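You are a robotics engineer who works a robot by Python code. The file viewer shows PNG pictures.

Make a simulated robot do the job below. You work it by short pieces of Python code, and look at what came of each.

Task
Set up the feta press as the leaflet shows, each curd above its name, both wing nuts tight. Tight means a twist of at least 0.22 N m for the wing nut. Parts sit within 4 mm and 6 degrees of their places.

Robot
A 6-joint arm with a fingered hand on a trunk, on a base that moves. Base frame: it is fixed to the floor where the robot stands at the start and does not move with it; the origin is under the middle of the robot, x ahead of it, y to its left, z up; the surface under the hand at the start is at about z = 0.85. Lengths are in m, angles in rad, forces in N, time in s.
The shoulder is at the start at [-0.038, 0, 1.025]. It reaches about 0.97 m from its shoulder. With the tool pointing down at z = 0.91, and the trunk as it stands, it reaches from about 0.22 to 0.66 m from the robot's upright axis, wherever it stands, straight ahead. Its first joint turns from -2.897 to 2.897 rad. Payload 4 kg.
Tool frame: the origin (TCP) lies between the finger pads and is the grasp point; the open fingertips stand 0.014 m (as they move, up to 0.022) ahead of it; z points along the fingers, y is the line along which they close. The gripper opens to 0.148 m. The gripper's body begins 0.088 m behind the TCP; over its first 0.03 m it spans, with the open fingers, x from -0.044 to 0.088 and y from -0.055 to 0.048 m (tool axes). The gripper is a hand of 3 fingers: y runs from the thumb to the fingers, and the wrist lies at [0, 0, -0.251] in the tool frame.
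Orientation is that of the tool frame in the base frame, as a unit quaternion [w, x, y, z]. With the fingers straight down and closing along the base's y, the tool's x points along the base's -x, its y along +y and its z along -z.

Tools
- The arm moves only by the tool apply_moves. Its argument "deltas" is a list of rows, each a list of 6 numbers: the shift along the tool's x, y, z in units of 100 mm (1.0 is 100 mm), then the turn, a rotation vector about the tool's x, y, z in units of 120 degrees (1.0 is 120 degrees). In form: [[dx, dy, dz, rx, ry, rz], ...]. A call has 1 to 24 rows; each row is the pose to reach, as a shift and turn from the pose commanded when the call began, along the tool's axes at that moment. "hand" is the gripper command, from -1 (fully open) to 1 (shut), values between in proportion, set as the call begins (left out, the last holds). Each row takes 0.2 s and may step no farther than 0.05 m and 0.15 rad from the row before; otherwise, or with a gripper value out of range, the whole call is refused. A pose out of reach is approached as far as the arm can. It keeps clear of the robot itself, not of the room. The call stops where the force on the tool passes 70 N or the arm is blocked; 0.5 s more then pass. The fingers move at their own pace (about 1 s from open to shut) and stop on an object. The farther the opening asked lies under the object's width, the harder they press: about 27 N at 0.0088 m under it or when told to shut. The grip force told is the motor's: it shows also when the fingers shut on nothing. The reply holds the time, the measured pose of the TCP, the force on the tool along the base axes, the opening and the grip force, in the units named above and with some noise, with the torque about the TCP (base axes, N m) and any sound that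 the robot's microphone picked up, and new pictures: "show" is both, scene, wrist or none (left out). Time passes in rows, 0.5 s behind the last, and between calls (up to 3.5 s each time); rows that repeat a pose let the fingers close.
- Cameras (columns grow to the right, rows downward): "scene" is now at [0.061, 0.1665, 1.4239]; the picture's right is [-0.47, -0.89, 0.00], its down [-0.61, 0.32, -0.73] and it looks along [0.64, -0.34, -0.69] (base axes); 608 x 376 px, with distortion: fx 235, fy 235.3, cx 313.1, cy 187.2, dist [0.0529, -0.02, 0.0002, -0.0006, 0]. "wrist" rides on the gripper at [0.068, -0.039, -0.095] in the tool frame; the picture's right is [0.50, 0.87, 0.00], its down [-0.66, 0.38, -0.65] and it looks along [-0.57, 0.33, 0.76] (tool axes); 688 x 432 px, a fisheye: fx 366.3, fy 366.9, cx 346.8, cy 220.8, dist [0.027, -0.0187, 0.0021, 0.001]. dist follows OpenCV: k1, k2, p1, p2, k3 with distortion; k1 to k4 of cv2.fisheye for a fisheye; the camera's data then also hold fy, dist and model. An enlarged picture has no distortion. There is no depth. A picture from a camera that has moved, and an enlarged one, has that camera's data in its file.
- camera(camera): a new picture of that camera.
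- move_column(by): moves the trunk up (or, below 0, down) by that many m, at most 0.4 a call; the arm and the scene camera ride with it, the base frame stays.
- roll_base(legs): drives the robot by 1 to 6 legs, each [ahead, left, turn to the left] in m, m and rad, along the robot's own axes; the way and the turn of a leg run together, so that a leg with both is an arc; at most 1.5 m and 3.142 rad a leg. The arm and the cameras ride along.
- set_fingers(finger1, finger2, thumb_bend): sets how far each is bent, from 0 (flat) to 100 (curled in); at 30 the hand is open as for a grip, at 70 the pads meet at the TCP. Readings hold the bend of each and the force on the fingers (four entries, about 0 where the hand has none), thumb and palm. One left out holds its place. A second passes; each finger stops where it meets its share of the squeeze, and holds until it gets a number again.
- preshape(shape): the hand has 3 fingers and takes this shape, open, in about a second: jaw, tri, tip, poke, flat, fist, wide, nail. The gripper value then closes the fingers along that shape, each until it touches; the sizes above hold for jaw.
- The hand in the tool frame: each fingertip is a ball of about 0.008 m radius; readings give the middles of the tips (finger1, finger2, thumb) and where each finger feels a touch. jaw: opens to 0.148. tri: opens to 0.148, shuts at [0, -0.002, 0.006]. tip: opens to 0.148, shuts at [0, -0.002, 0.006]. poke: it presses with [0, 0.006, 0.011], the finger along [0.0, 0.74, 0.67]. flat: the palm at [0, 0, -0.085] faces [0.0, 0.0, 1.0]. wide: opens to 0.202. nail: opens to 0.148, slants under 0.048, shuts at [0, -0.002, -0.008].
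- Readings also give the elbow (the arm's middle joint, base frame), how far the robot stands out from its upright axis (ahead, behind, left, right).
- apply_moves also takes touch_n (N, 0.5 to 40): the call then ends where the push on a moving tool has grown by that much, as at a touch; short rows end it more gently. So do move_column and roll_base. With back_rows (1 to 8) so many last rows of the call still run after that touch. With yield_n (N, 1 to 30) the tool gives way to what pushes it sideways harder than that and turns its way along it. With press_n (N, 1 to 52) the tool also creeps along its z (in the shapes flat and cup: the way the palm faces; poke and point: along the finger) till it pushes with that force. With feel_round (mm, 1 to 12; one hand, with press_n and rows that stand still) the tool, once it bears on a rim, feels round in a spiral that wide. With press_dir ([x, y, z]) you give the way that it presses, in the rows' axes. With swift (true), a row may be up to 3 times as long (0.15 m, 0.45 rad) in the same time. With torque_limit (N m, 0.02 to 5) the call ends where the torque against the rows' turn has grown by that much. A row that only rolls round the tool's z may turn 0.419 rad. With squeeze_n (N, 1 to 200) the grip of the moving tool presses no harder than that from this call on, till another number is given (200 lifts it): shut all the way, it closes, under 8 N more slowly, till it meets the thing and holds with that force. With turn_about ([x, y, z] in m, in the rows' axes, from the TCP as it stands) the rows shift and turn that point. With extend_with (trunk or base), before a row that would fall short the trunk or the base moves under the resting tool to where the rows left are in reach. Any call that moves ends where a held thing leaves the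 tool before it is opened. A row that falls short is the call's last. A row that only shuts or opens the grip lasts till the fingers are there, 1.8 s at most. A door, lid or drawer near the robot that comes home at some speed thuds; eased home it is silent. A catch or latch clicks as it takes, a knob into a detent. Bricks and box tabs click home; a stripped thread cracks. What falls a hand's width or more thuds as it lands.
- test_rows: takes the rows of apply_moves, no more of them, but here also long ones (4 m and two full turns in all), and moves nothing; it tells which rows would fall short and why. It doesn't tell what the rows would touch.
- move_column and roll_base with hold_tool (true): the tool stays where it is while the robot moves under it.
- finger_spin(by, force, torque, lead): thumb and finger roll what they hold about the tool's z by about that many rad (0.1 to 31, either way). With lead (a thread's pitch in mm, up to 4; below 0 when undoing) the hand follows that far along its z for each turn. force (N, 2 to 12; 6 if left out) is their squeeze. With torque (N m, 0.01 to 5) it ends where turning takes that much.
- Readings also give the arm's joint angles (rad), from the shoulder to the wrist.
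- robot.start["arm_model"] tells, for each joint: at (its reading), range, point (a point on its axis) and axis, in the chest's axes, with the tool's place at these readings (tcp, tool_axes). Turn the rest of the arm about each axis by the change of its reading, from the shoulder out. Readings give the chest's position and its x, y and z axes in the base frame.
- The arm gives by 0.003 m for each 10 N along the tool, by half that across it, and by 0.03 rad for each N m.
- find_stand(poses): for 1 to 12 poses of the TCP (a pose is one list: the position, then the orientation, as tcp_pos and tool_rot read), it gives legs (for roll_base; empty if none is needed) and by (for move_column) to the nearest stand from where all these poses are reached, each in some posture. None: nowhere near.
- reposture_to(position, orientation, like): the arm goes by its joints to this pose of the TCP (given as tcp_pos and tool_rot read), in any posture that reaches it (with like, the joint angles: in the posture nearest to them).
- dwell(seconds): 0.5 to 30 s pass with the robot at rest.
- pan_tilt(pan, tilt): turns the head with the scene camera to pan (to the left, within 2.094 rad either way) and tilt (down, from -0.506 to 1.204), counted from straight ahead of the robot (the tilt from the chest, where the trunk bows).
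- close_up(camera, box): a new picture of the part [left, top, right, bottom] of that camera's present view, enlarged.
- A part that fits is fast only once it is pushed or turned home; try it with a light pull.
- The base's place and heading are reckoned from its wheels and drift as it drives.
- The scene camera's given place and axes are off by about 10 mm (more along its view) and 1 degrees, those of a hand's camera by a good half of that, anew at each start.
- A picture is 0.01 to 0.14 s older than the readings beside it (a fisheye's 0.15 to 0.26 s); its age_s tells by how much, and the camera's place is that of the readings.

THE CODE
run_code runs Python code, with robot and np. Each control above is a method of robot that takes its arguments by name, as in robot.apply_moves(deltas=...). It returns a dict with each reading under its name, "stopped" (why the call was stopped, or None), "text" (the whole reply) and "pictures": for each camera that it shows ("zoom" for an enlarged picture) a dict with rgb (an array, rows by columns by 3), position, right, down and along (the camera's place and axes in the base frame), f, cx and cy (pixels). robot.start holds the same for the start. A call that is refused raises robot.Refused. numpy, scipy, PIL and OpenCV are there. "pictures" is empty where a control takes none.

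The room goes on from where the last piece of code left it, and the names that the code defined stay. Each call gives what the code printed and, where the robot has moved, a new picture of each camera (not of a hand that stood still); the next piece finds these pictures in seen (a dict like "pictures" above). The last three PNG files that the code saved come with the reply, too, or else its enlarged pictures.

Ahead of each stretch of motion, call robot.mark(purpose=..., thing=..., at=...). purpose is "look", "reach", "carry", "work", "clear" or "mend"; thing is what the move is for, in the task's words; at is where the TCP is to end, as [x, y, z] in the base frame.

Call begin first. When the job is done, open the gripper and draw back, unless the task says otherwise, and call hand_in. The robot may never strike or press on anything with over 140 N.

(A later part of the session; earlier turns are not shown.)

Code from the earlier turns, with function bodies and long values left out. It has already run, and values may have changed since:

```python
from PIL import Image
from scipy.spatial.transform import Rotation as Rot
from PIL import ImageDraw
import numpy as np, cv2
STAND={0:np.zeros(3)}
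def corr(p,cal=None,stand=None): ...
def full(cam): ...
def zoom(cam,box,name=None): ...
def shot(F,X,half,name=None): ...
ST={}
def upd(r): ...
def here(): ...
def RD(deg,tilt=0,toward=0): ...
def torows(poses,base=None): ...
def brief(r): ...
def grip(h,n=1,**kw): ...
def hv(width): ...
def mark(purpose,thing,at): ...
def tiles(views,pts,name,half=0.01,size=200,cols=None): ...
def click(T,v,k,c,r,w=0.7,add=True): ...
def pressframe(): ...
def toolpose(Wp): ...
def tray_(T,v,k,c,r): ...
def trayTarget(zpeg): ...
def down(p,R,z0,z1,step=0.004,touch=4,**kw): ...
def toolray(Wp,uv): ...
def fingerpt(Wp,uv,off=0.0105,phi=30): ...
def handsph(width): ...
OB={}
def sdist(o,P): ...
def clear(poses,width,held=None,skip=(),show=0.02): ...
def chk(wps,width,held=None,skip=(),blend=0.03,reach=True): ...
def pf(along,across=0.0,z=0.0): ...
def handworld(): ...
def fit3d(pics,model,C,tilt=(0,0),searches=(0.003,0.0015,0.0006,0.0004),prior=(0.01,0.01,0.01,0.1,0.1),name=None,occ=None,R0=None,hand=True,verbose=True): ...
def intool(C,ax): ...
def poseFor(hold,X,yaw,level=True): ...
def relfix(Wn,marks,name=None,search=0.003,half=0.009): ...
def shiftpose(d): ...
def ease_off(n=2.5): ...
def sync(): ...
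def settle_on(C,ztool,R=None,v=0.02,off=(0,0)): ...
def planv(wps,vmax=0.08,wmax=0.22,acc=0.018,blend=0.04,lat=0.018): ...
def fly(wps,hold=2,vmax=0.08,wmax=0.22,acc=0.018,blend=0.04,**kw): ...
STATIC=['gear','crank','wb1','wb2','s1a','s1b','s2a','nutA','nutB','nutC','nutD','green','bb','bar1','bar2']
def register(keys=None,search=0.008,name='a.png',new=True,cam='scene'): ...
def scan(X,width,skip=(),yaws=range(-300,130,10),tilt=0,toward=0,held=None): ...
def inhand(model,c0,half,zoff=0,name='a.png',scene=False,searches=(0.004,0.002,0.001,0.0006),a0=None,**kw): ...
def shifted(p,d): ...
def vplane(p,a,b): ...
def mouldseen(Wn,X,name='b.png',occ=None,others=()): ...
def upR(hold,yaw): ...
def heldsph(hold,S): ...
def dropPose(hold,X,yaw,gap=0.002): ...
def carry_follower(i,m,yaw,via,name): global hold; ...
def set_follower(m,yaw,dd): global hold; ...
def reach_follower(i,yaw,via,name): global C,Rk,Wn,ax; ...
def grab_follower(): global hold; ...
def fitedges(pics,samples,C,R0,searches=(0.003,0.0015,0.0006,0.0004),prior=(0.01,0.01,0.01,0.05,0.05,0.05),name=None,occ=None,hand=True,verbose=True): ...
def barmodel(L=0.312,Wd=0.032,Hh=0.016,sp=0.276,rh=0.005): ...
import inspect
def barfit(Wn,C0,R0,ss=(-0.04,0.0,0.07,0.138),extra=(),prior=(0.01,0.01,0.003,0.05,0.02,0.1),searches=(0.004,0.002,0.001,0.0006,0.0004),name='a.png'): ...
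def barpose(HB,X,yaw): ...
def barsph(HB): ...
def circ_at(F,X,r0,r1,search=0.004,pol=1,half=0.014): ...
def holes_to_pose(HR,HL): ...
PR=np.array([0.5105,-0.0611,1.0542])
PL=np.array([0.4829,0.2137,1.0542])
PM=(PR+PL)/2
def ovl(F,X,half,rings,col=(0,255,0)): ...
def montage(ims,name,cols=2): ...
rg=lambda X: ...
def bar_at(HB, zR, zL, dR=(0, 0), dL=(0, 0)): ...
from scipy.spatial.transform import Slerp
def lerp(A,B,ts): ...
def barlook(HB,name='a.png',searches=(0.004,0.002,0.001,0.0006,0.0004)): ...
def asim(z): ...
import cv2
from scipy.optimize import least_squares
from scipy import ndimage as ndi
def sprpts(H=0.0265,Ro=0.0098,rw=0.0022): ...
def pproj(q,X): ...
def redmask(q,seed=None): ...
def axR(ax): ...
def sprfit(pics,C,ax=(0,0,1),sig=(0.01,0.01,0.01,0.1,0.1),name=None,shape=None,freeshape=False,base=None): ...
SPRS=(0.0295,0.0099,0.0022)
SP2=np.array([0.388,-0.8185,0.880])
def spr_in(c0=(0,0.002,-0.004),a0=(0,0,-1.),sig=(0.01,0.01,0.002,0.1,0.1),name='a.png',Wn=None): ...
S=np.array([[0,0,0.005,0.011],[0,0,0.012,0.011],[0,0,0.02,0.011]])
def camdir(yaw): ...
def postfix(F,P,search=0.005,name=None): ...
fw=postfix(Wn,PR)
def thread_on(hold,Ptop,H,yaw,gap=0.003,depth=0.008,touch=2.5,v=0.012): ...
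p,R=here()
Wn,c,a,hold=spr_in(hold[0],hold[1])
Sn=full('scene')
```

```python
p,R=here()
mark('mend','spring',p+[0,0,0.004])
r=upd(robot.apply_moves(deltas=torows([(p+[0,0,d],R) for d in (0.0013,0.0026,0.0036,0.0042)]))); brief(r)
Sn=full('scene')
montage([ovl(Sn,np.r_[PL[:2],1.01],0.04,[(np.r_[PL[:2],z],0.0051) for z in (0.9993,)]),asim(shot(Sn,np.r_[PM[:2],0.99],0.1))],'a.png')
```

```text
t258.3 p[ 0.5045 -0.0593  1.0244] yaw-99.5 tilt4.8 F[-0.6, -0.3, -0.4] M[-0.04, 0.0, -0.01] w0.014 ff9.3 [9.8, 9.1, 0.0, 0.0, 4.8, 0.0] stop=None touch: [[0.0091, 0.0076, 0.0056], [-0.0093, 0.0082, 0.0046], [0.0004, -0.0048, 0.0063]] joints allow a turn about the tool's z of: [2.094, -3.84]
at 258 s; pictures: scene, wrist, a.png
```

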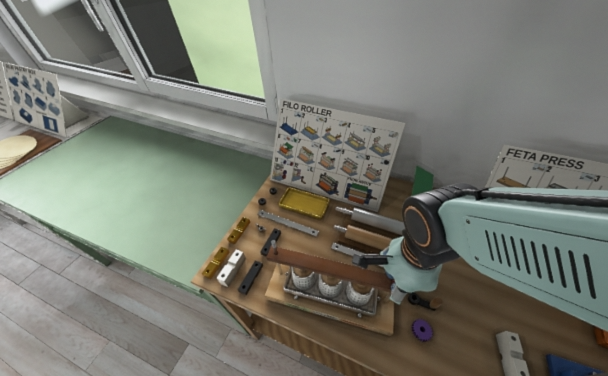

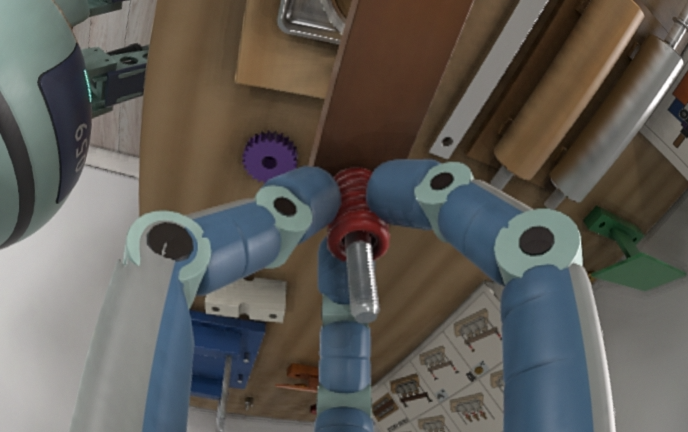

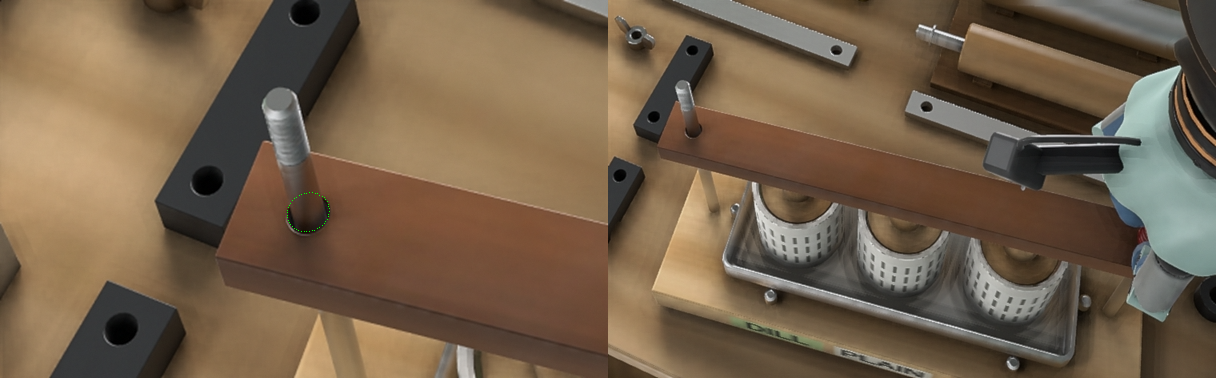

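```python
OB['spR']=('cyl',float(PR[0]),float(PR[1]),0.01,0.999,1.029)
p,R=here(); Rk=RD(-88)
wps=[(np.array([0.50,-0.11,1.11]),RD(-97)),(np.array([0.44,-0.42,1.10]),RD(-93)),(np.array([0.39,-0.78,1.04]),Rk),(SP2+[0,0,0.10],Rk),(SP2+[0,0,0.03],Rk)]
chk([(p+[0,0,0.055],R)]+wps,0.042,skip=('bar','spR'))
mark('clear','spring',p+[0,0,0.055])
r=fly([(p+[0,0,0.055],R)],hold=0,pre=1,hand=hv(0.042))
mark('reach','spring',SP2)
r=fly(wps,hold=2)
```

```text
clear mm (of 116): {'postR': (13.7, 2)}
every row is in reach
rows 5 k 1 t260.5 p[ 0.5051 -0.0594  1.0797] yaw-99.4 tilt4.9 F[0.1, 0.2, 0.4] M[-0.03, -0.02, -0.02] w0.043 ff0.2 [0.0, 0.0, 0.0, 0.0, 0.0, 0.1] stop=None joints allow a turn about the tool's z of: [2.094, -3.665]
rows 20 k 1 t264.6 p[ 0.3835 -0.8188  0.9118] yaw-88.5 tilt0.4 F[-0.3, -0.6, -0.1] M[-0.01, 0.0, 0.02] w0.043 ff0.0 [0.0, 0.0, 0.1, 0.0, 0.0, 0.1] stop=None mean force: [-0.1, 0.06, -0.02] joints allow a turn about the tool's z of: [4.363, -1.571]
at 265 s; pictures: scene, wrist
```

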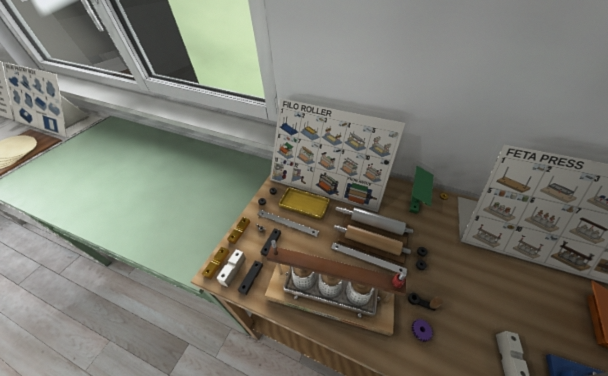

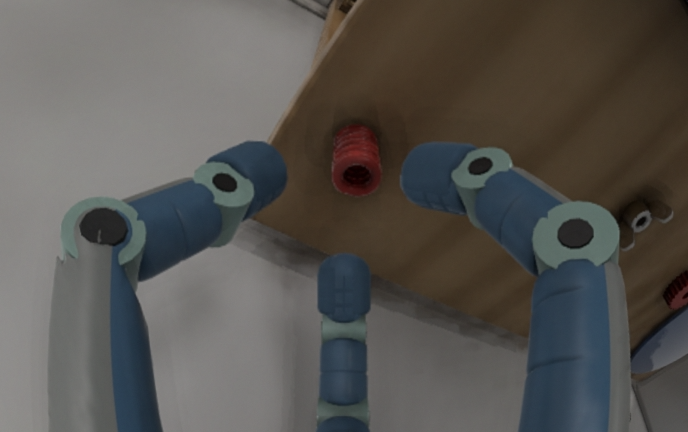

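```python
Wn=sync(); p,R=here(); print(p.round(4))
z1=shot(Wn,SP2-[0,0,0.014],0.022)
c1,a1,sh=sprfit([z1],SP2,sig=(0.01,0.01,0.001,1e-4,1e-4),name='a.png'); print(R.T@(c1-p))
Sn=full('scene'); zs=shot(Sn,np.r_[PR[:2],1.02],0.03); ca,aa,_=sprfit([zs],np.r_[PR[:2],1.029],sig=(0.0005,0.0005,0.003,0.02,0.02),name='b.png')
```

```text
[ 0.3809 -0.818   0.9119]
spring [ 0.3876 -0.819   0.8793] ax [0. 0. 1.] shape [0.0295 0.0099 0.0022] rms mm 0.1 120
[-0.00111683  0.00645308  0.03264843]
spring [ 0.5104 -0.0597  1.0307] ax [ 0.019 -0.005  1.   ] shape [0.0295 0.0099 0.0022] rms mm 0.25 120
at 265 s; pictures: a.png, b.png
```

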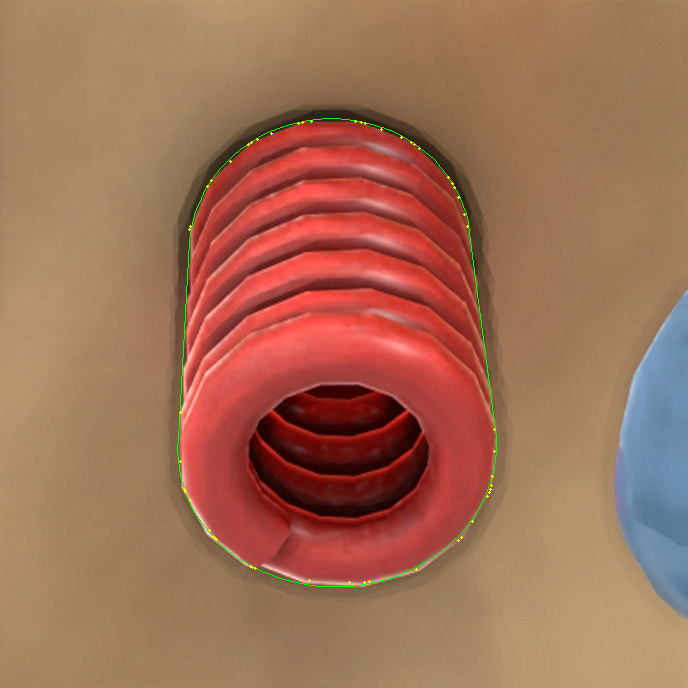

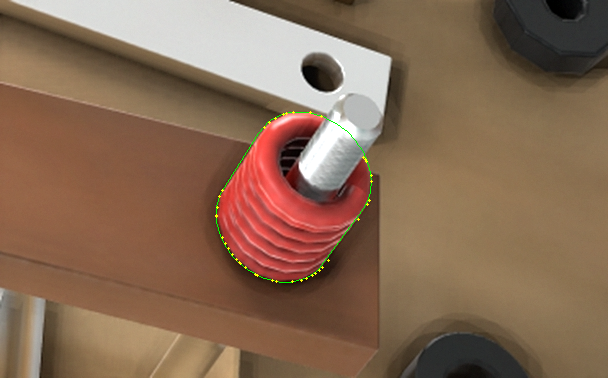

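```python
NW4=shot(Wn,np.array([0.565,-0.755,0.86]),0.035); Image.fromarray(NW4['rgb']).save('b.png')
r=settle_on(c1,-0.003,R=Rk,v=0.02,off=(-0.0005,0.0025))
r=grip(1,squeeze_n=8); print(r['fingertips'],r['finger forces'],r.get('touch'))
Wn,c,a,hold=spr_in()
NW5=shot(Wn,np.array([0.565,-0.755,0.86]),0.035); Image.fromarray(NW5['rgb']).save('c.png')
```

```text
t265.9 p[ 0.3882 -0.8194  0.8764] yaw-87.9 tilt0.3 F[0.4, 0.8, 0.5] M[0.04, 0.0, 0.01] w0.043 ff0.0 [0.0, 0.0, 0.1, 0.0, 0.0, 0.1] stop=None joints allow a turn about the tool's z of: [4.363, -1.571]
t267.8 p[ 0.3883 -0.8193  0.8762] yaw-88.0 tilt0.4 F[-0.1, -0.5, -0.1] M[-0.03, 0.01, -0.03] w0.0153 ff8.1 [6.6, 6.8, 0.0, 0.0, 6.5, 0.0] stop=None mean force: [-0.12, -0.01, 0.13] touch: [[0.0101, 0.0065, 0.0059], [-0.0077, 0.0058, 0.0049], [0.0005, -0.0066, 0.0058]] joints allow a turn about the tool's z of: [4.363, -1.571]
[[0.0166, 0.009, 0.0046], [-0.0128, 0.0082, 0.0047], [0.0005, -0.0124, 0.0042]] [6.6, 6.8, 0.0, 0.0, 6.5, 0.0] [[0.0101, 0.0065, 0.0059], [-0.0077, 0.0058, 0.0049], [0.0005, -0.0066, 0.0058]]
spring [ 0.3907 -0.8181  0.8794] ax [ 0.015 -0.032  0.999] shape [0.0295 0.0099 0.0022] rms mm 0.06 55
hold [-0.      0.0043 -0.0032] [-0.035  0.01  -0.999] bottom in tool [0.001  0.004  0.0263]
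at 268 s; pictures: scene, wrist, b.png, a.png, c.png
```

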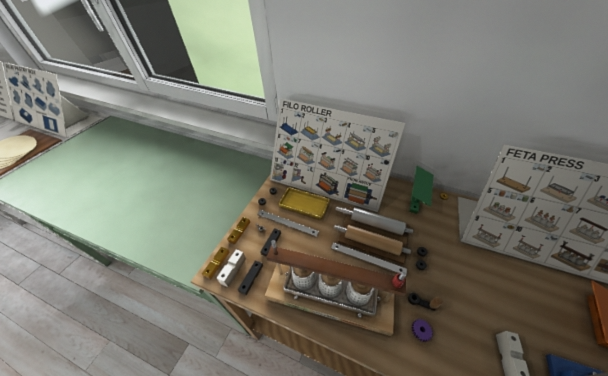

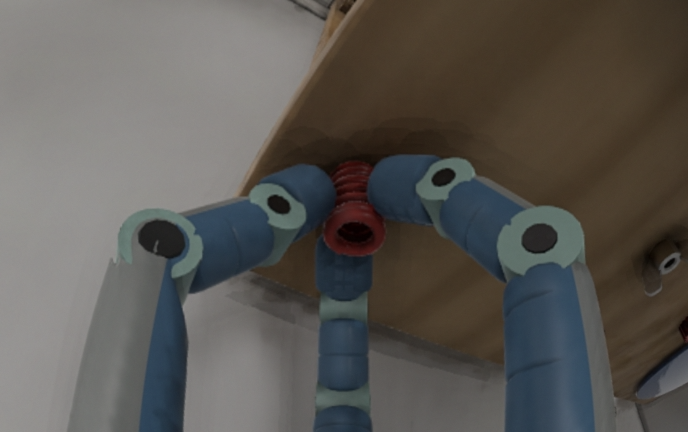

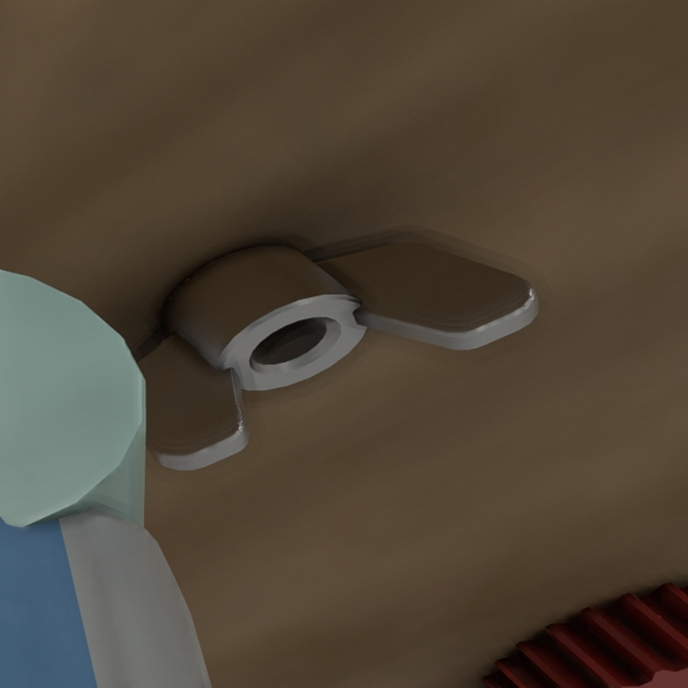

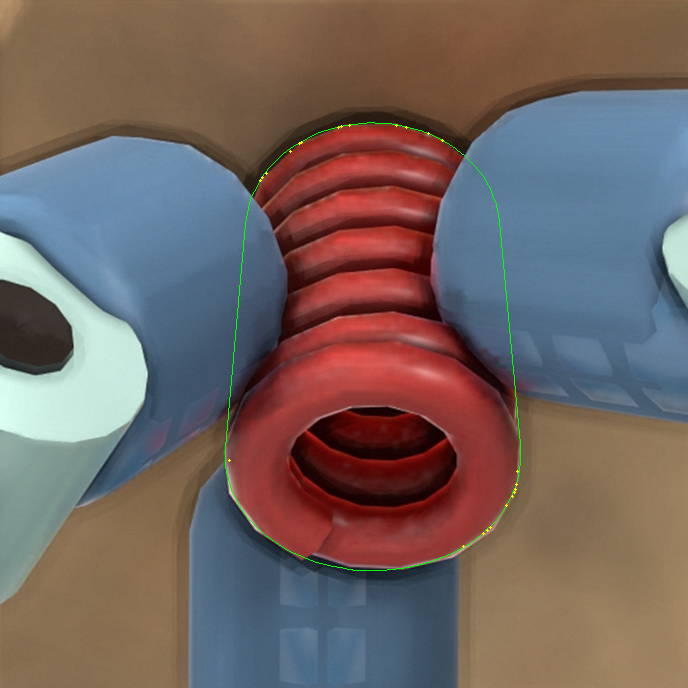

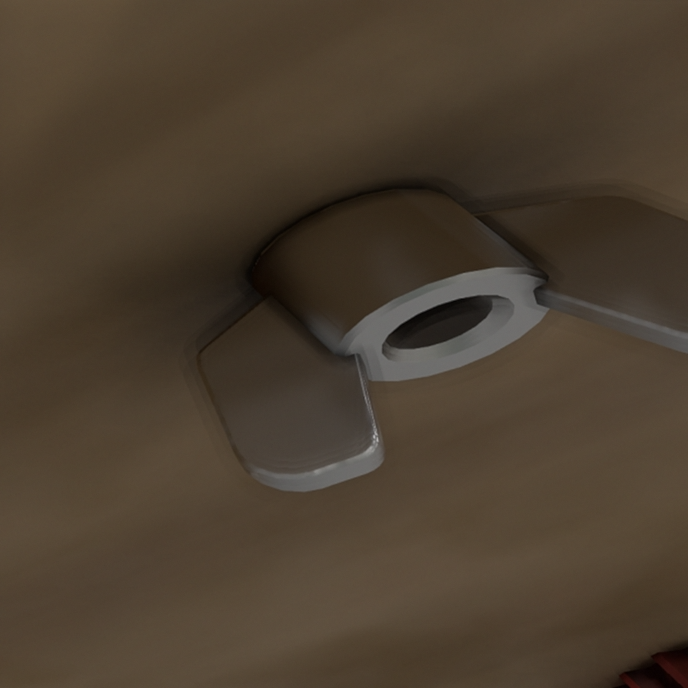

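```python
del OB['sp2']; p,R=here(); YL=-105
pe,Re=poseFor(hold,PL+[0,0,0.0295+0.010]-camdir(YL)*0.010,YL)
wps=[(p+[0,0,0.08],R),(np.array([0.395,-0.77,1.05]),R),(np.array([0.48,-0.40,1.125]),RD(-95)),(np.array([0.52,-0.05,1.125]),RD(-102)),(pe+[0.005,-0.04,0.02],Re),(pe,Re)]
chk(wps,0.02,held=heldsph(hold,S))
mark('carry','spring',np.r_[PL[:2],1.025])
r=fly(wps,hold=2); print(r['fingertips'],r['finger forces'])
Wn,c,a,hold=spr_in(hold[0],hold[1]); Sn=full('scene')
fw=postfix(Wn,PL); fs=postfix(Sn,PL,0.002)
zs=shot(Sn,c-[0,0,0.02],0.03); zw=shot(Wn,PL+[0,0,0.005],0.02)
montage([fw['img'].resize((376,376)),fs['img'].resize((376,376)),asim(zw),asim(zs)],'b.png',2)
```

```text
clear mm (of 148): {'postL': (8.7, 147)}
would fall short: row 24 (row 24: the arm would meet the robot's body; short by 0.027 m and 0.0 rad; another posture of the arm reaches the last pose; with extend_with the robot looks for a place from which the rows are in reach)
rows 24 k 1 t272.5 p[0.482  0.1854 1.1   ] yaw-104.8 tilt2.2 F[-0.4, 0.3, -0.5] M[0.0, 0.03, 0.0] w0.0146 ff7.7 [6.9, 7.4, 0.1, 0.0, 4.5, 0.0] stop=None touch: [[0.0109, 0.0065, 0.0046], [-0.0085, 0.0061, 0.0046], [-0.0008, -0.0048, 0.0051]] out of reach, approached as far as the arm can: row 21 (row 21: the arm would meet the robot's body; short by 0.012 m and 0.0 rad) joints allow a turn about the tool's z of: [1.571, 0.0]
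[[0.0166, 0.009, 0.0046], [-0.0128, 0.0082, 0.0047], [0.0001, -0.0111, 0.0048]] [6.9, 7.4, 0.1, 0.0, 4.5, 0.0]
spring [0.4862 0.1871 1.1062] ax [0.023 0.063 0.998] shape [0.0295 0.0099 0.0022] rms mm 0.2 68
hold [ 0.0024  0.005  -0.0051] [ 0.028  0.015 -0.999] bottom in tool [0.0016 0.0046 0.0244]
post seen [-1.26 -2.28  0.  ] 0.00301 0.6
post seen [ 1.89 -1.53  0.  ] 0.00306 0.32
at 272 s; pictures: scene, wrist, a.png, b.png
```

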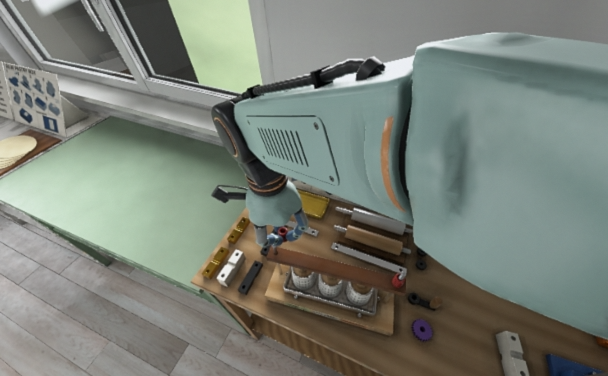

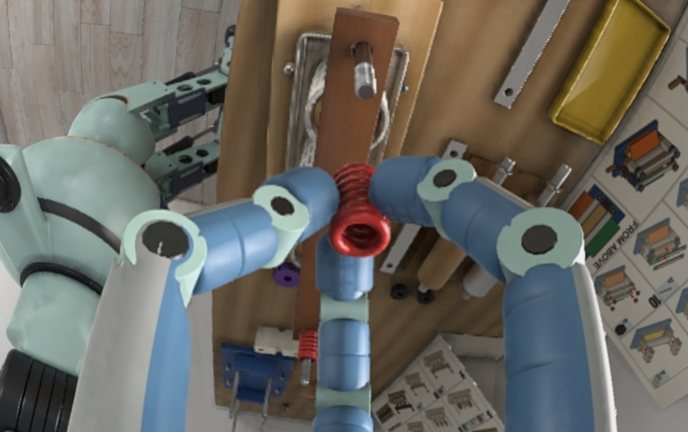

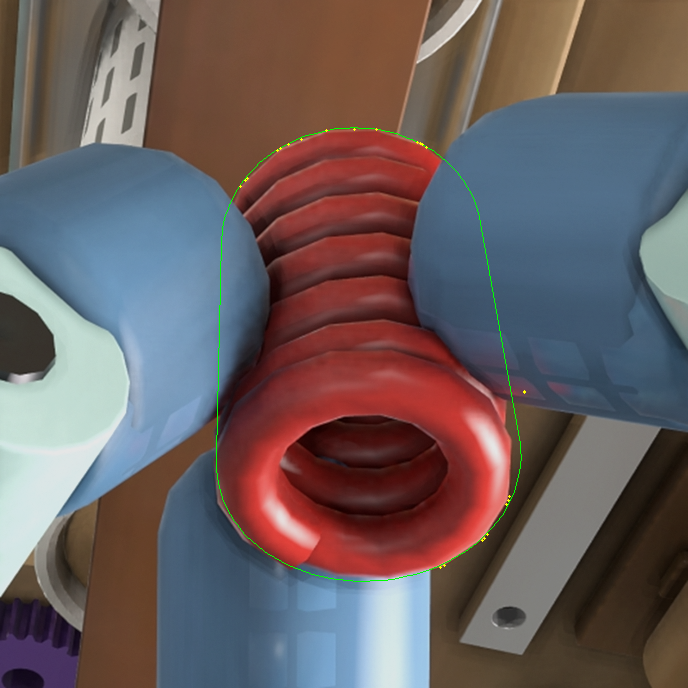

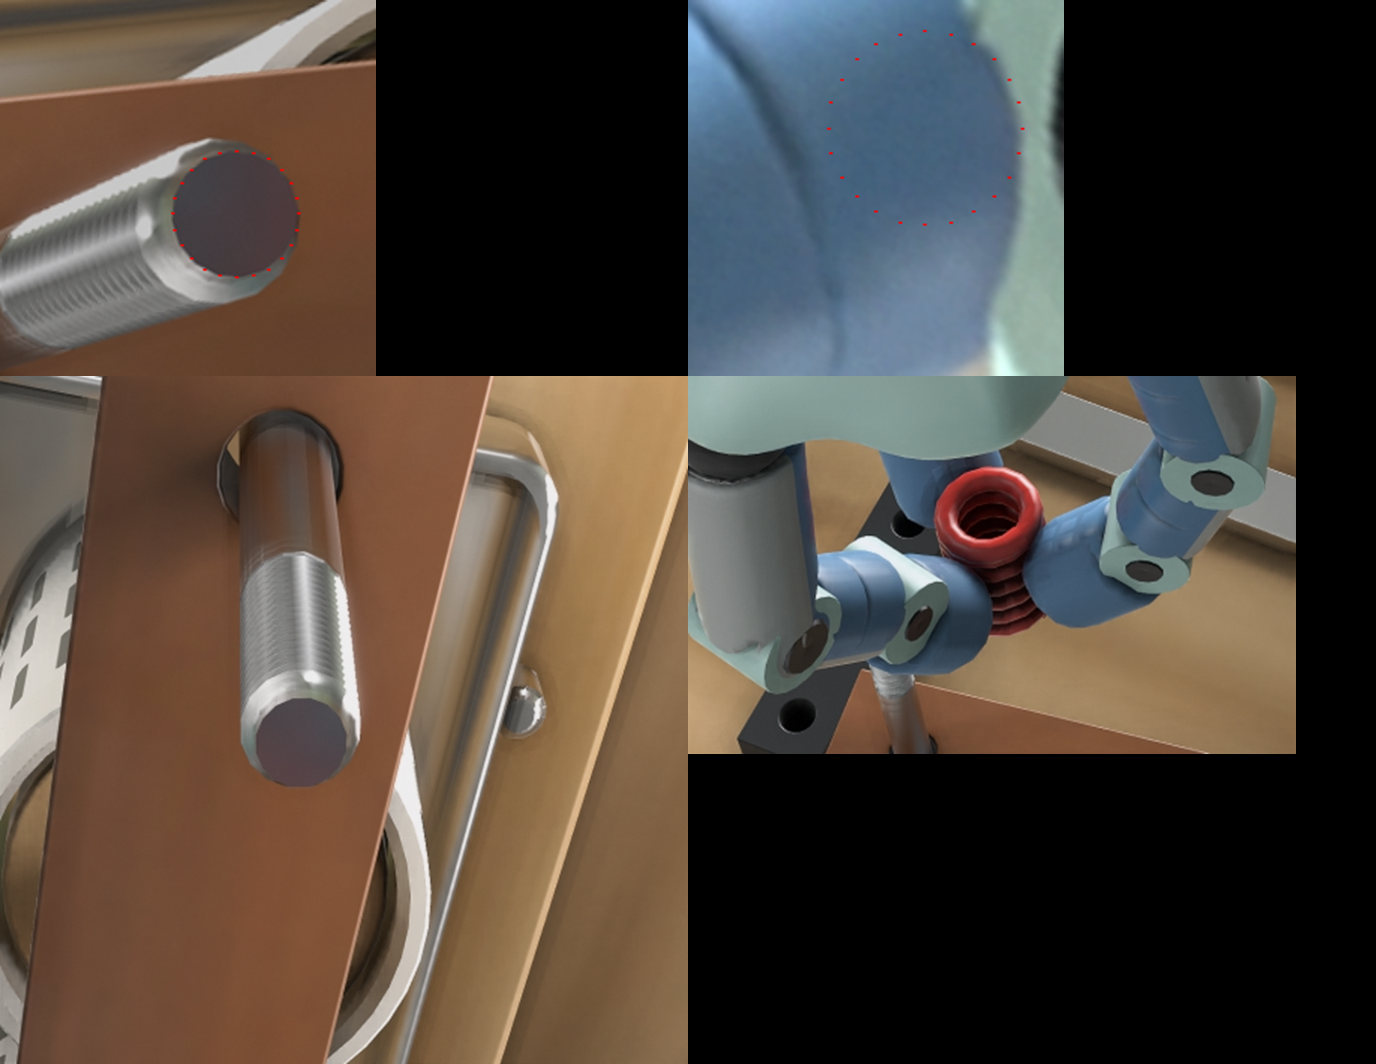

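```python
print(ST['r']['joint angles'],ST['r']['elbow'],ST['r']['robot x, y, heading'],ST['r']['stands out'],ST['r']['chest position'],ST['r']['trunk travel left (down, up)'])
bx=np.array(ST['r']['robot x, y, heading'][:2]+[0]) if isinstance(ST['r']['robot x, y, heading'],list) else np.r_[ST['r']['robot x, y, heading'][:2],0]
def emu(X,Rr,dx=0,dy=0,turn=0):
    Q=Rot.from_euler('z',-turn,degrees=True).as_matrix(); return bx+Q@(np.array(X)-bx-[dx,dy,0]),Q@Rr
def reach_test(X,Rr,**kw):
    X,Rr=emu(X,Rr,**kw); p,R=here()
    via=[(np.array([0.52,0.0,1.12]),RD(-100))]
    t=robot.test_rows(deltas=torows(via+[(X+[0,0,0.06],Rr),(X,Rr)]))['text']; return 'ok' if 'every row' in t else t[:150]
T={'PLhi':(PL+[0,0,0.0],RD(-105)),'PLlo':(PL+[0,0,-0.03],RD(-105)),'nutL':([0.60,0.35,0.866],RD(-100)),'nutR':([0.565,-0.755,0.866],RD(-100)),'w2':([0.644,-0.641,0.866],RD(-100)),'w1':([0.952,-0.207,0.866],RD(-90,12,0))}
for kw in (dict(),dict(dy=0.05),dict(turn=8),dict(dy=0.03,turn=5)):
    print(kw)
    for k,(X,Rr) in T.items(): print('  ',k,reach_test(X,Rr,**kw))
```

```text
[-0.991, 0.258, 0.0, 1.681, -0.143, 1.164, 1.314] [0.3095, -0.0837, 1.4616] [0.2167, -0.191, 0.013] [0.318, 0.279, 0.491, 0.26] [0.1614, -0.1957, 1.1285] [-0.274, 0.043]
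{}
   PLhi would fall short: row 2 (row 2: the arm would meet the robot's body; short by 0.015 m and 0.0 rad; another posture of the arm reaches the last pose; w
   PLlo ok
   nutL ok
   nutR ok
   w2 ok
   w1 ok
{'dy': 0.05}
   PLhi ok
   PLlo ok
   nutL ok
   nutR ok
   w2 ok
   w1 ok
{'turn': 8}
   PLhi ok
   PLlo ok
   nutL ok
   nutR ok
   w2 ok
   w1 ok
{'dy': 0.03, 'turn': 5}
   PLhi ok
   PLlo ok
   nutL ok
   nutR ok
   w2 ok
   w1 ok
at 272 s; pictures: scene, wrist
```

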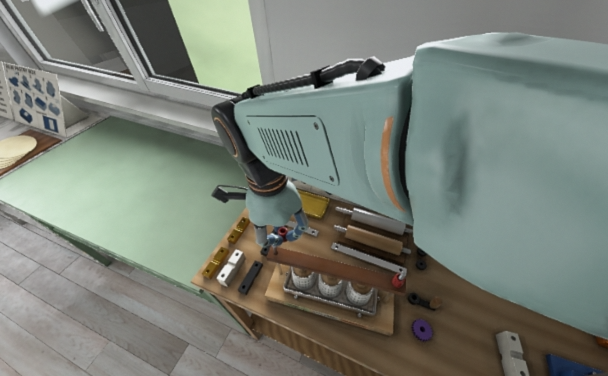

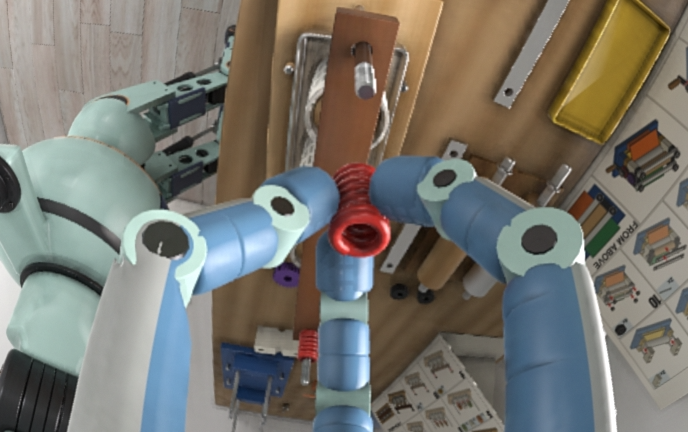

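```python
T={'PLhi':(PL+[0,0.01,0.02],RD(-105)),'PLtilt':(PL+[0,0,0.0],RD(-105,7,-45)),'PLtilt2':(PL+[0,0,0.0],RD(-105,7,0)),'PLtilt3':(PL+[0,0,0.0],RD(-105,7,135)),'nutL':([0.60,0.35,0.93],RD(-100)),'nutR':([0.565,-0.755,0.862],RD(-100)),'nutRhi':([0.565,-0.755,0.93],RD(-100)),'w2':([0.644,-0.641,0.866],RD(-100)),'w1':([0.952,-0.207,0.866],RD(-90,12,0)),'w1b':([0.952,-0.207,0.866],RD(-90,8,0))}
for kw in (dict(dy=0.05),dict(dy=0.07),dict(dy=0.04,turn=5)):
    print(kw,{k:reach_test(X,Rr,**kw)[:95] for k,(X,Rr) in T.items()})
print(STAND)
```

```text
{'dy': 0.05} {'PLhi': 'ok', 'PLtilt': "would fall short: row 2, 3 (row 2: the arm would meet the robot's body; short by 0.017 m and 0.", 'PLtilt2': "would fall short: row 2, 3 (row 2: the arm would meet the robot's body; short by 0.004 m and 0.", 'PLtilt3': 'ok', 'nutL': 'ok', 'nutR': 'ok', 'nutRhi': 'ok', 'w2': 'ok', 'w1': 'ok', 'w1b': 'would fall short: row 2 (row 2: the arm is stretched; short by 0.005 m and 0.0 rad; no clear po'}
{'dy': 0.07} {'PLhi': 'ok', 'PLtilt': "would fall short: row 3 (row 3: the arm would meet the robot's body; short by 0.057 m and 0.0 r", 'PLtilt2': 'ok', 'PLtilt3': 'ok', 'nutL': 'ok', 'nutR': 'would fall short: row 2, 3 (row 2: the arm is stretched; short by 0.009 m and 0.0 rad; no clear', 'nutRhi': 'would fall short: row 2, 3 (row 2: the arm is stretched; short by 0.018 m and 0.0 rad; no clear', 'w2': 'ok', 'w1': 'ok', 'w1b': 'would fall short: row 2, 3 (row 2: the arm is stretched; short by 0.007 m and 0.0 rad; no clear'}
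{'dy': 0.04, 'turn': 5} {'PLhi': 'ok', 'PLtilt': 'ok', 'PLtilt2': 'ok', 'PLtilt3': 'ok', 'nutL': 'ok', 'nutR': 'ok', 'nutRhi': 'ok', 'w2': 'ok', 'w1': 'ok', 'w1b': 'ok'}
{0: array([0., 0., 0.]), 1: array([ 0.00193533, -0.00428539,  0.00632252]), 2: array([-0.00059937,  0.00105074, -0.00032087]), 3: array([ 0.00033934,  0.0038119 , -0.00234292]), 4: array([ 0.00257612, -0.0047018 , -0.00527346])}
at 272 s; pictures: scene, wrist
```

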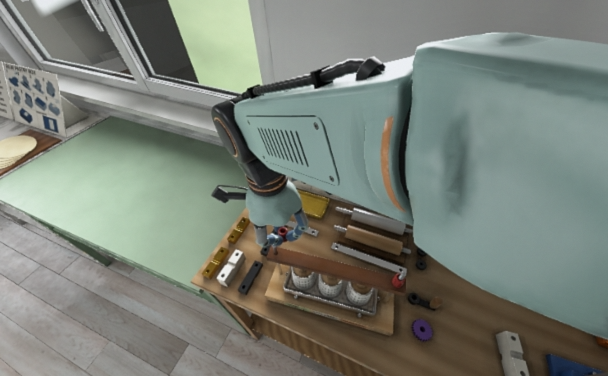

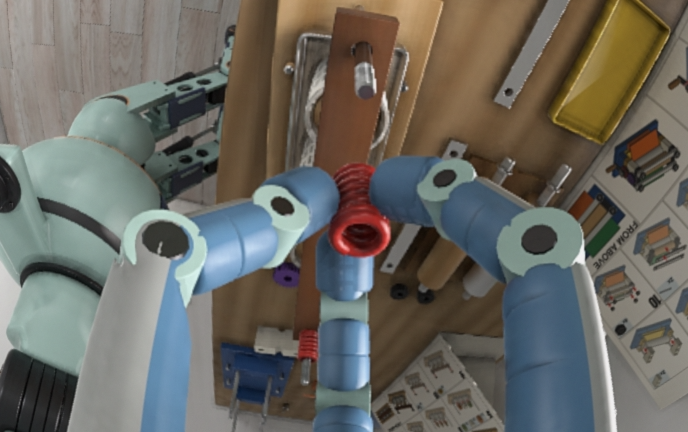

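```python
Image.fromarray(robot.start['pictures']['scene']['rgb']).save('a.png')
print(robot.start['stands out'] if 'stands out' in robot.start else robot.start.keys())
z=zoom('scene',[160,240,380,376],'b.png')
z=zoom('wrist',[0,0,300,432],'c.png')
```

```text
[0.485, 0.313, 0.361, 0.287]
at 272 s; pictures: a.png, b.png, c.png
```

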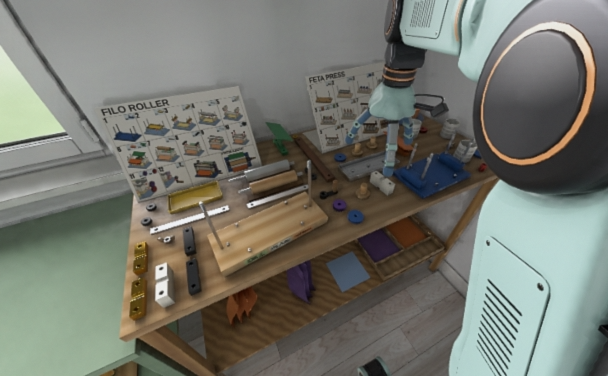

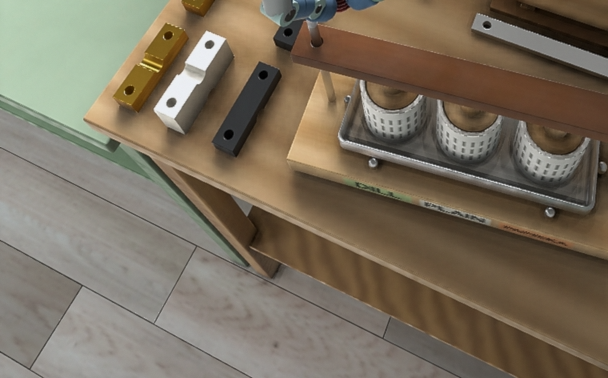

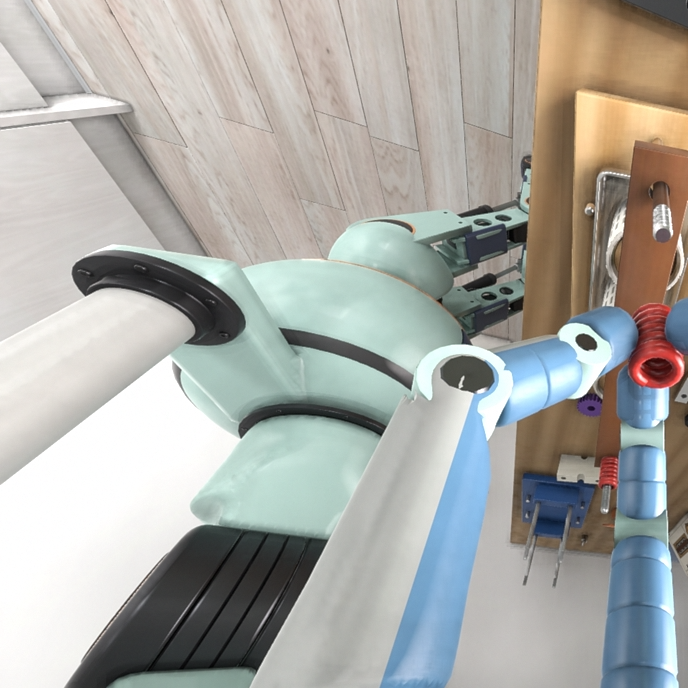

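```python
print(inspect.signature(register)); print([k for k in ST.keys()]); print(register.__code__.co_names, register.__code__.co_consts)
p,R=here()
mark('carry','spring',np.r_[PL[:2],1.025])
r=robot.roll_base(legs=[[-0.002,0.04,0.087]],hold_tool=True); print(r['text'])
```

```text
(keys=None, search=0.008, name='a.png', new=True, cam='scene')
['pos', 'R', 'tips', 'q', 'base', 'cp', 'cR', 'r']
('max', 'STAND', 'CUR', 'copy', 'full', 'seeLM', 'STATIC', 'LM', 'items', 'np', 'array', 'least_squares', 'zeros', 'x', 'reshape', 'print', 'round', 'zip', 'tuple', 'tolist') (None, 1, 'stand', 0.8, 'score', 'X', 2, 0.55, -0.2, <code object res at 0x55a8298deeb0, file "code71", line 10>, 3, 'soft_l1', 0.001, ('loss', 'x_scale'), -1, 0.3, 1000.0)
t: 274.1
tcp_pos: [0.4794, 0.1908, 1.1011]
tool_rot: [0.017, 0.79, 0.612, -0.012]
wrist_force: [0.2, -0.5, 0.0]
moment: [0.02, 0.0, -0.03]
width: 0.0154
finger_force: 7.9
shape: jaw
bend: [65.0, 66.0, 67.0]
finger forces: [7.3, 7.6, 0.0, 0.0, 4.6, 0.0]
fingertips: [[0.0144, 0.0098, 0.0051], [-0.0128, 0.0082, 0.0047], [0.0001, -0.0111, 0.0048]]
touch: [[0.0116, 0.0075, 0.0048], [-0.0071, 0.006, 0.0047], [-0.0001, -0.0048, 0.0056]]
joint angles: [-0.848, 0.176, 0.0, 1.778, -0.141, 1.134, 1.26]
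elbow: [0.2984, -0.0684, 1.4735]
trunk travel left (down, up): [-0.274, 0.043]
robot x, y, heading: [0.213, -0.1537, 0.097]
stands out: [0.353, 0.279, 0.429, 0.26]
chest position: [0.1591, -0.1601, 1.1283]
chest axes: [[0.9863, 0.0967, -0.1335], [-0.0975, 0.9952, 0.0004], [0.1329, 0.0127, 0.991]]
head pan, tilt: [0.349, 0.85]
at 274 s; pictures: scene, wrist
```

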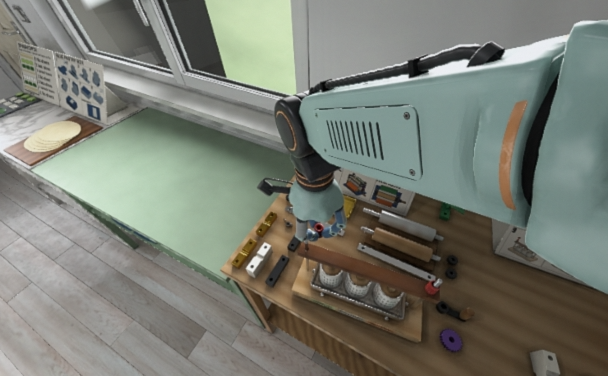

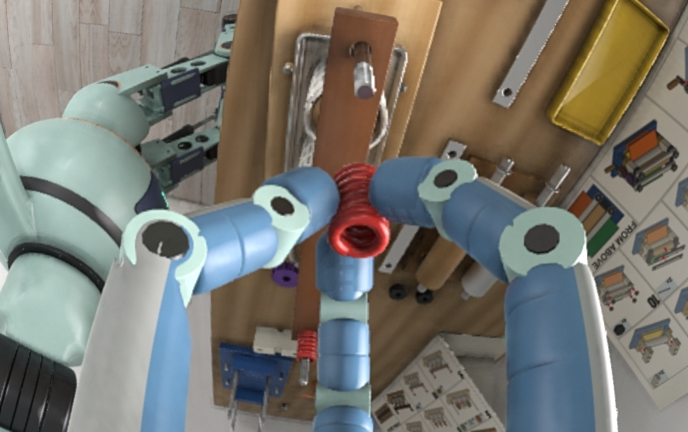

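```python
upd(r); print(STATIC)
keys=[k for k in ('gear','crank','s1a','s1b','nutA','nutB','green','wb1','wb2','nutC','nutD') ]
register(keys=keys); upd(r); print(STAND,here()[0])
```

```text
['gear', 'crank', 'wb1', 'wb2', 's1a', 's1b', 's2a', 'nutA', 'nutB', 'nutC', 'nutD', 'green', 'bb', 'bar1', 'bar2']
stand 5 [ 2.5 -5.1 -6.4] {'gear': (-0.2, -0.1), 'crank': (0.1, -0.0), 's1a': (-0.0, -0.0), 's1b': (0.1, 0.1), 'nutA': (0.0, 0.1), 'nutB': (-0.1, 0.0), 'green': (0.4, 0.1), 'wb1': (-0.2, -0.1)}
{0: array([0., 0., 0.]), 1: array([ 0.00193533, -0.00428539,  0.00632252]), 2: array([-0.00059937,  0.00105074, -0.00032087]), 3: array([ 0.00033934,  0.0038119 , -0.00234292]), 4: array([ 0.00257612, -0.0047018 , -0.00527346]), 5: array([ 0.00247214, -0.00508031, -0.00641427])} [0.48438027 0.1861645  1.1011    ]
at 274 s; pictures: a.png
```

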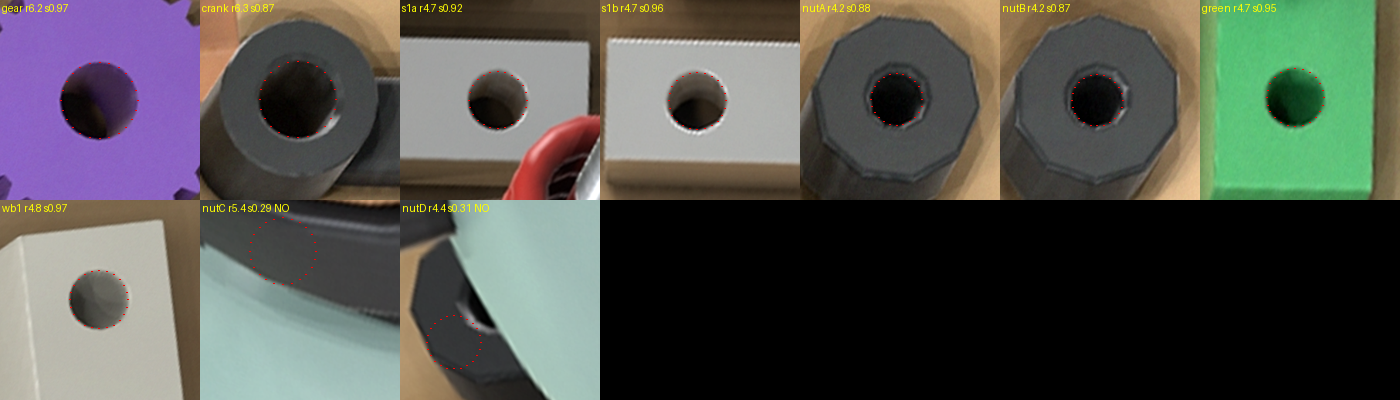

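```python
STATIC[:]=[k for k in STATIC if k not in ('bar1','bar2')]
_rm=redmask
def redmask(q,seed=None):
    a=cv2.GaussianBlur(q['rgb'].astype(np.float32),(0,0),1.0); R_,G_,B_=a[...,0],a[...,1],a[...,2]
    m=((R_-G_)/(R_+G_+8)>0.2)&((G_-B_)/(R_+4)<0.12)&((B_-G_)/(R_+4)<0.13); m=ndi.binary_opening(m,iterations=2)
    lab,n=ndi.label(ndi.binary_closing(m,iterations=4)); sz=ndi.sum(m,lab,range(1,n+1))
    if seed is not None:
        cs=np.array(ndi.center_of_mass(m,lab,range(1,n+1)))[:,::-1]; sz=sz/(1+(np.linalg.norm(cs-seed,axis=1)/120)**2)
    m&=lab==(1+np.argmax(sz)); blue=(B_>R_*1.08)&(B_>25)
    return m,ndi.binary_dilation(blue,iterations=7)
Wn,c,a,hold=spr_in((0.0,0.005,-0.0032),(0,0.03,-1.),sig=(0.01,0.01,0.001,0.1,0.1)); Sn=full('scene')
fw=postfix(Wn,PL)
zs=shot(Sn,c-[0,0,0.014],0.025); cs,as_,_=sprfit([zs],c-(fw['X']-PL),ax=a,sig=(0.01,0.01,0.0005,0.1,0.1),name='b.png')
print('wrist: top-post',((c-fw['X'])*1e3).round(1),'bottom-post',((c-a*SPRS[0]-fw['X'])*1e3).round(1))
print('head : top-post',((cs-PL)*1e3).round(1),'bottom-post',((cs-as_*SPRS[0]-PL)*1e3).round(1))
```

```text
spring [0.4884 0.1845 1.1037] ax [ 0.018 -0.002  1.   ] shape [0.0295 0.0099 0.0022] rms mm 0.19 68
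hold [ 0.0003  0.0061 -0.0038] [-0.038  0.03  -0.999] bottom in tool [0.0014 0.0052 0.0257]
post seen [ 0.04 -2.27  0.  ] 0.00298 0.63
spring [0.4875 0.1854 1.1037] ax [-0.101 -0.01   0.995] shape [0.0295 0.0099 0.0022] rms mm 0.5 50
wrist: top-post [  5.5 -26.9  49.5] bottom-post [  5.  -26.9  20.1]
head : top-post [  4.6 -28.3  49.5] bottom-post [  7.6 -28.   20.1]
at 274 s; pictures: a.png, b.png
```

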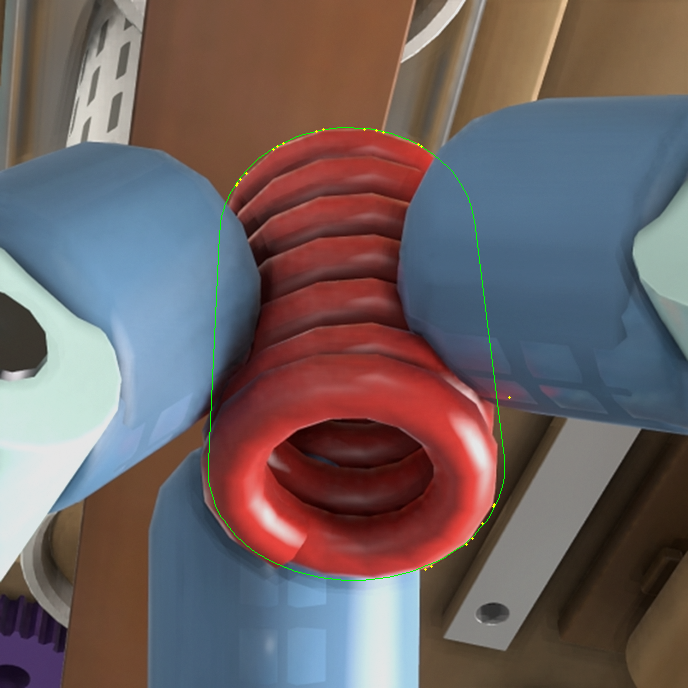

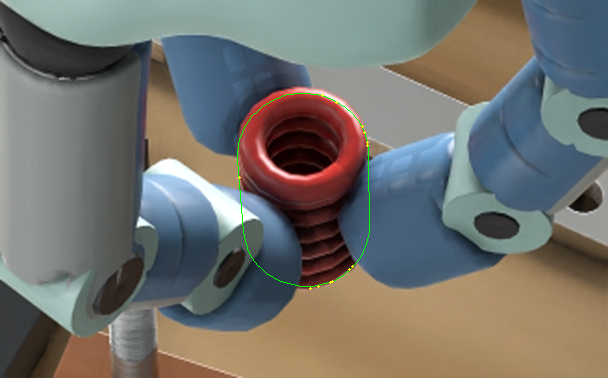

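```python
def sprfit(pics,C,ax=(0,0,1),sig=(0.01,0.01,0.01,0.1,0.1),name=None,shape=None):
    C=np.array(C,float); ax=np.array(ax,float); sh=SPRS; D=[]; P0=sprpts(*sh)
    N=np.c_[np.cos(np.radians(np.arange(0,360,3))),np.sin(np.radians(np.arange(0,360,3)))]
    for p_ in pics:
        q=corr(p_); m,fin=redmask(q,pproj(q,C[None]-[0,0,0.01])[0]); s=np.linalg.norm(C-q['position'])/q['f']
        k=max(2,int(0.0009/s)); m=cv2.morphologyEx(ndi.binary_fill_holes(ndi.binary_closing(m,iterations=2)).astype(np.uint8),cv2.MORPH_OPEN,cv2.getStructuringElement(cv2.MORPH_ELLIPSE,(2*k+1,2*k+1)))>0
        ys,xs=np.nonzero(m); U=np.c_[xs,ys].astype(float); S_=U@N.T; Us=U[S_.argmax(0)].astype(int)
        # a support point that serves many directions is a corner made by an occluder
        D.append([q,S_.max(0)+0.5,s,Us,~fin[Us[:,1],Us[:,0]],None])
    def model(x):
        a=np.array([ax[0]/ax[2]+x[3],ax[1]/ax[2]+x[4],1]); a/=np.linalg.norm(a); c=C+x[:3]; return c,a,c+P0@axR(a).T
    def raw(x): X=model(x)[2]; return [((pproj(d[0],X)@N.T).max(0)-d[1])*d[2] for d in D]
    x=np.zeros(5)
    for it,thr in enumerate((None,0.0008,0.0004,0.00025)):
        rs=raw(x)
        for d,r_ in zip(D,rs): d[5]=d[4]|(r_<0.0015) if thr is None else (r_<thr)&(r_>-3*thr)
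        f=least_squares(lambda x:np.r_[np.concatenate([r_[d[5]] for d,r_ in zip(D,raw(x))])/0.0004,x/np.array(sig)],x,x_scale=[1e-3]*3+[.05,.05],loss='soft_l1'); x=f.x
    c,a,X=model(x); rr=np.concatenate([r_[d[5]] for d,r_ in zip(D,raw(x))])
    print('spring',c.round(4),'ax',a.round(3),'rms mm',(np.sqrt((rr**2).mean())*1e3).round(2),len(rr))
    if name:
        ims=[]
        for q,h,s,Us,_,ok in D:
            a_=q['rgb'].astype(float); I=Image.fromarray(np.clip(a_*(230/max(np.percentile(a_,99),60)),0,255).astype(np.uint8)); Dr=ImageDraw.Draw(I); hull=cv2.convexHull(pproj(q,X).astype(np.float32))[:,0]
            Dr.line([tuple(map(float,u)) for u in list(hull)+[hull[0]]],fill=(0,255,0))
            for u in Us[ok]: Dr.ellipse([u[0]-1,u[1]-1,u[0]+1,u[1]+1],fill=(255,255,0))
            ims.append(I)
        montage(ims,name,min(2,len(ims)))
    return c,a,sh
Wn,c,a,hold=spr_in(hold[0],hold[1],sig=(0.01,0.01,0.001,0.1,0.1),Wn=Wn)
cs,as_,_=sprfit([zs],c-(fw['X']-PL),ax=a,sig=(0.01,0.01,0.0002,0.1,0.1),name='b.png')
print('wrist: top-post',((c-fw['X'])*1e3).round(1),'bottom-post',((c-a*SPRS[0]-fw['X'])*1e3).round(1))
print('head : top-post',((cs-PL)*1e3).round(1),'bottom-post',((cs-as_*SPRS[0]-PL)*1e3).round(1))
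```

```text
spring [0.4883 0.1837 1.1035] ax [ 0.009 -0.033  0.999] rms mm 0.08 99
hold [-0.0005  0.0062 -0.0035] [-0.071  0.029 -0.997] bottom in tool [0.0016 0.0053 0.0259]
spring [0.4893 0.1866 1.1035] ax [-0.002  0.017  1.   ] rms mm 0.1 69
wrist: top-post [  5.4 -27.7  49.3] bottom-post [  5.1 -26.7  19.8]
head : top-post [  6.4 -27.1  49.3] bottom-post [  6.5 -27.6  19.8]
at 274 s; pictures: a.png, b.png
```

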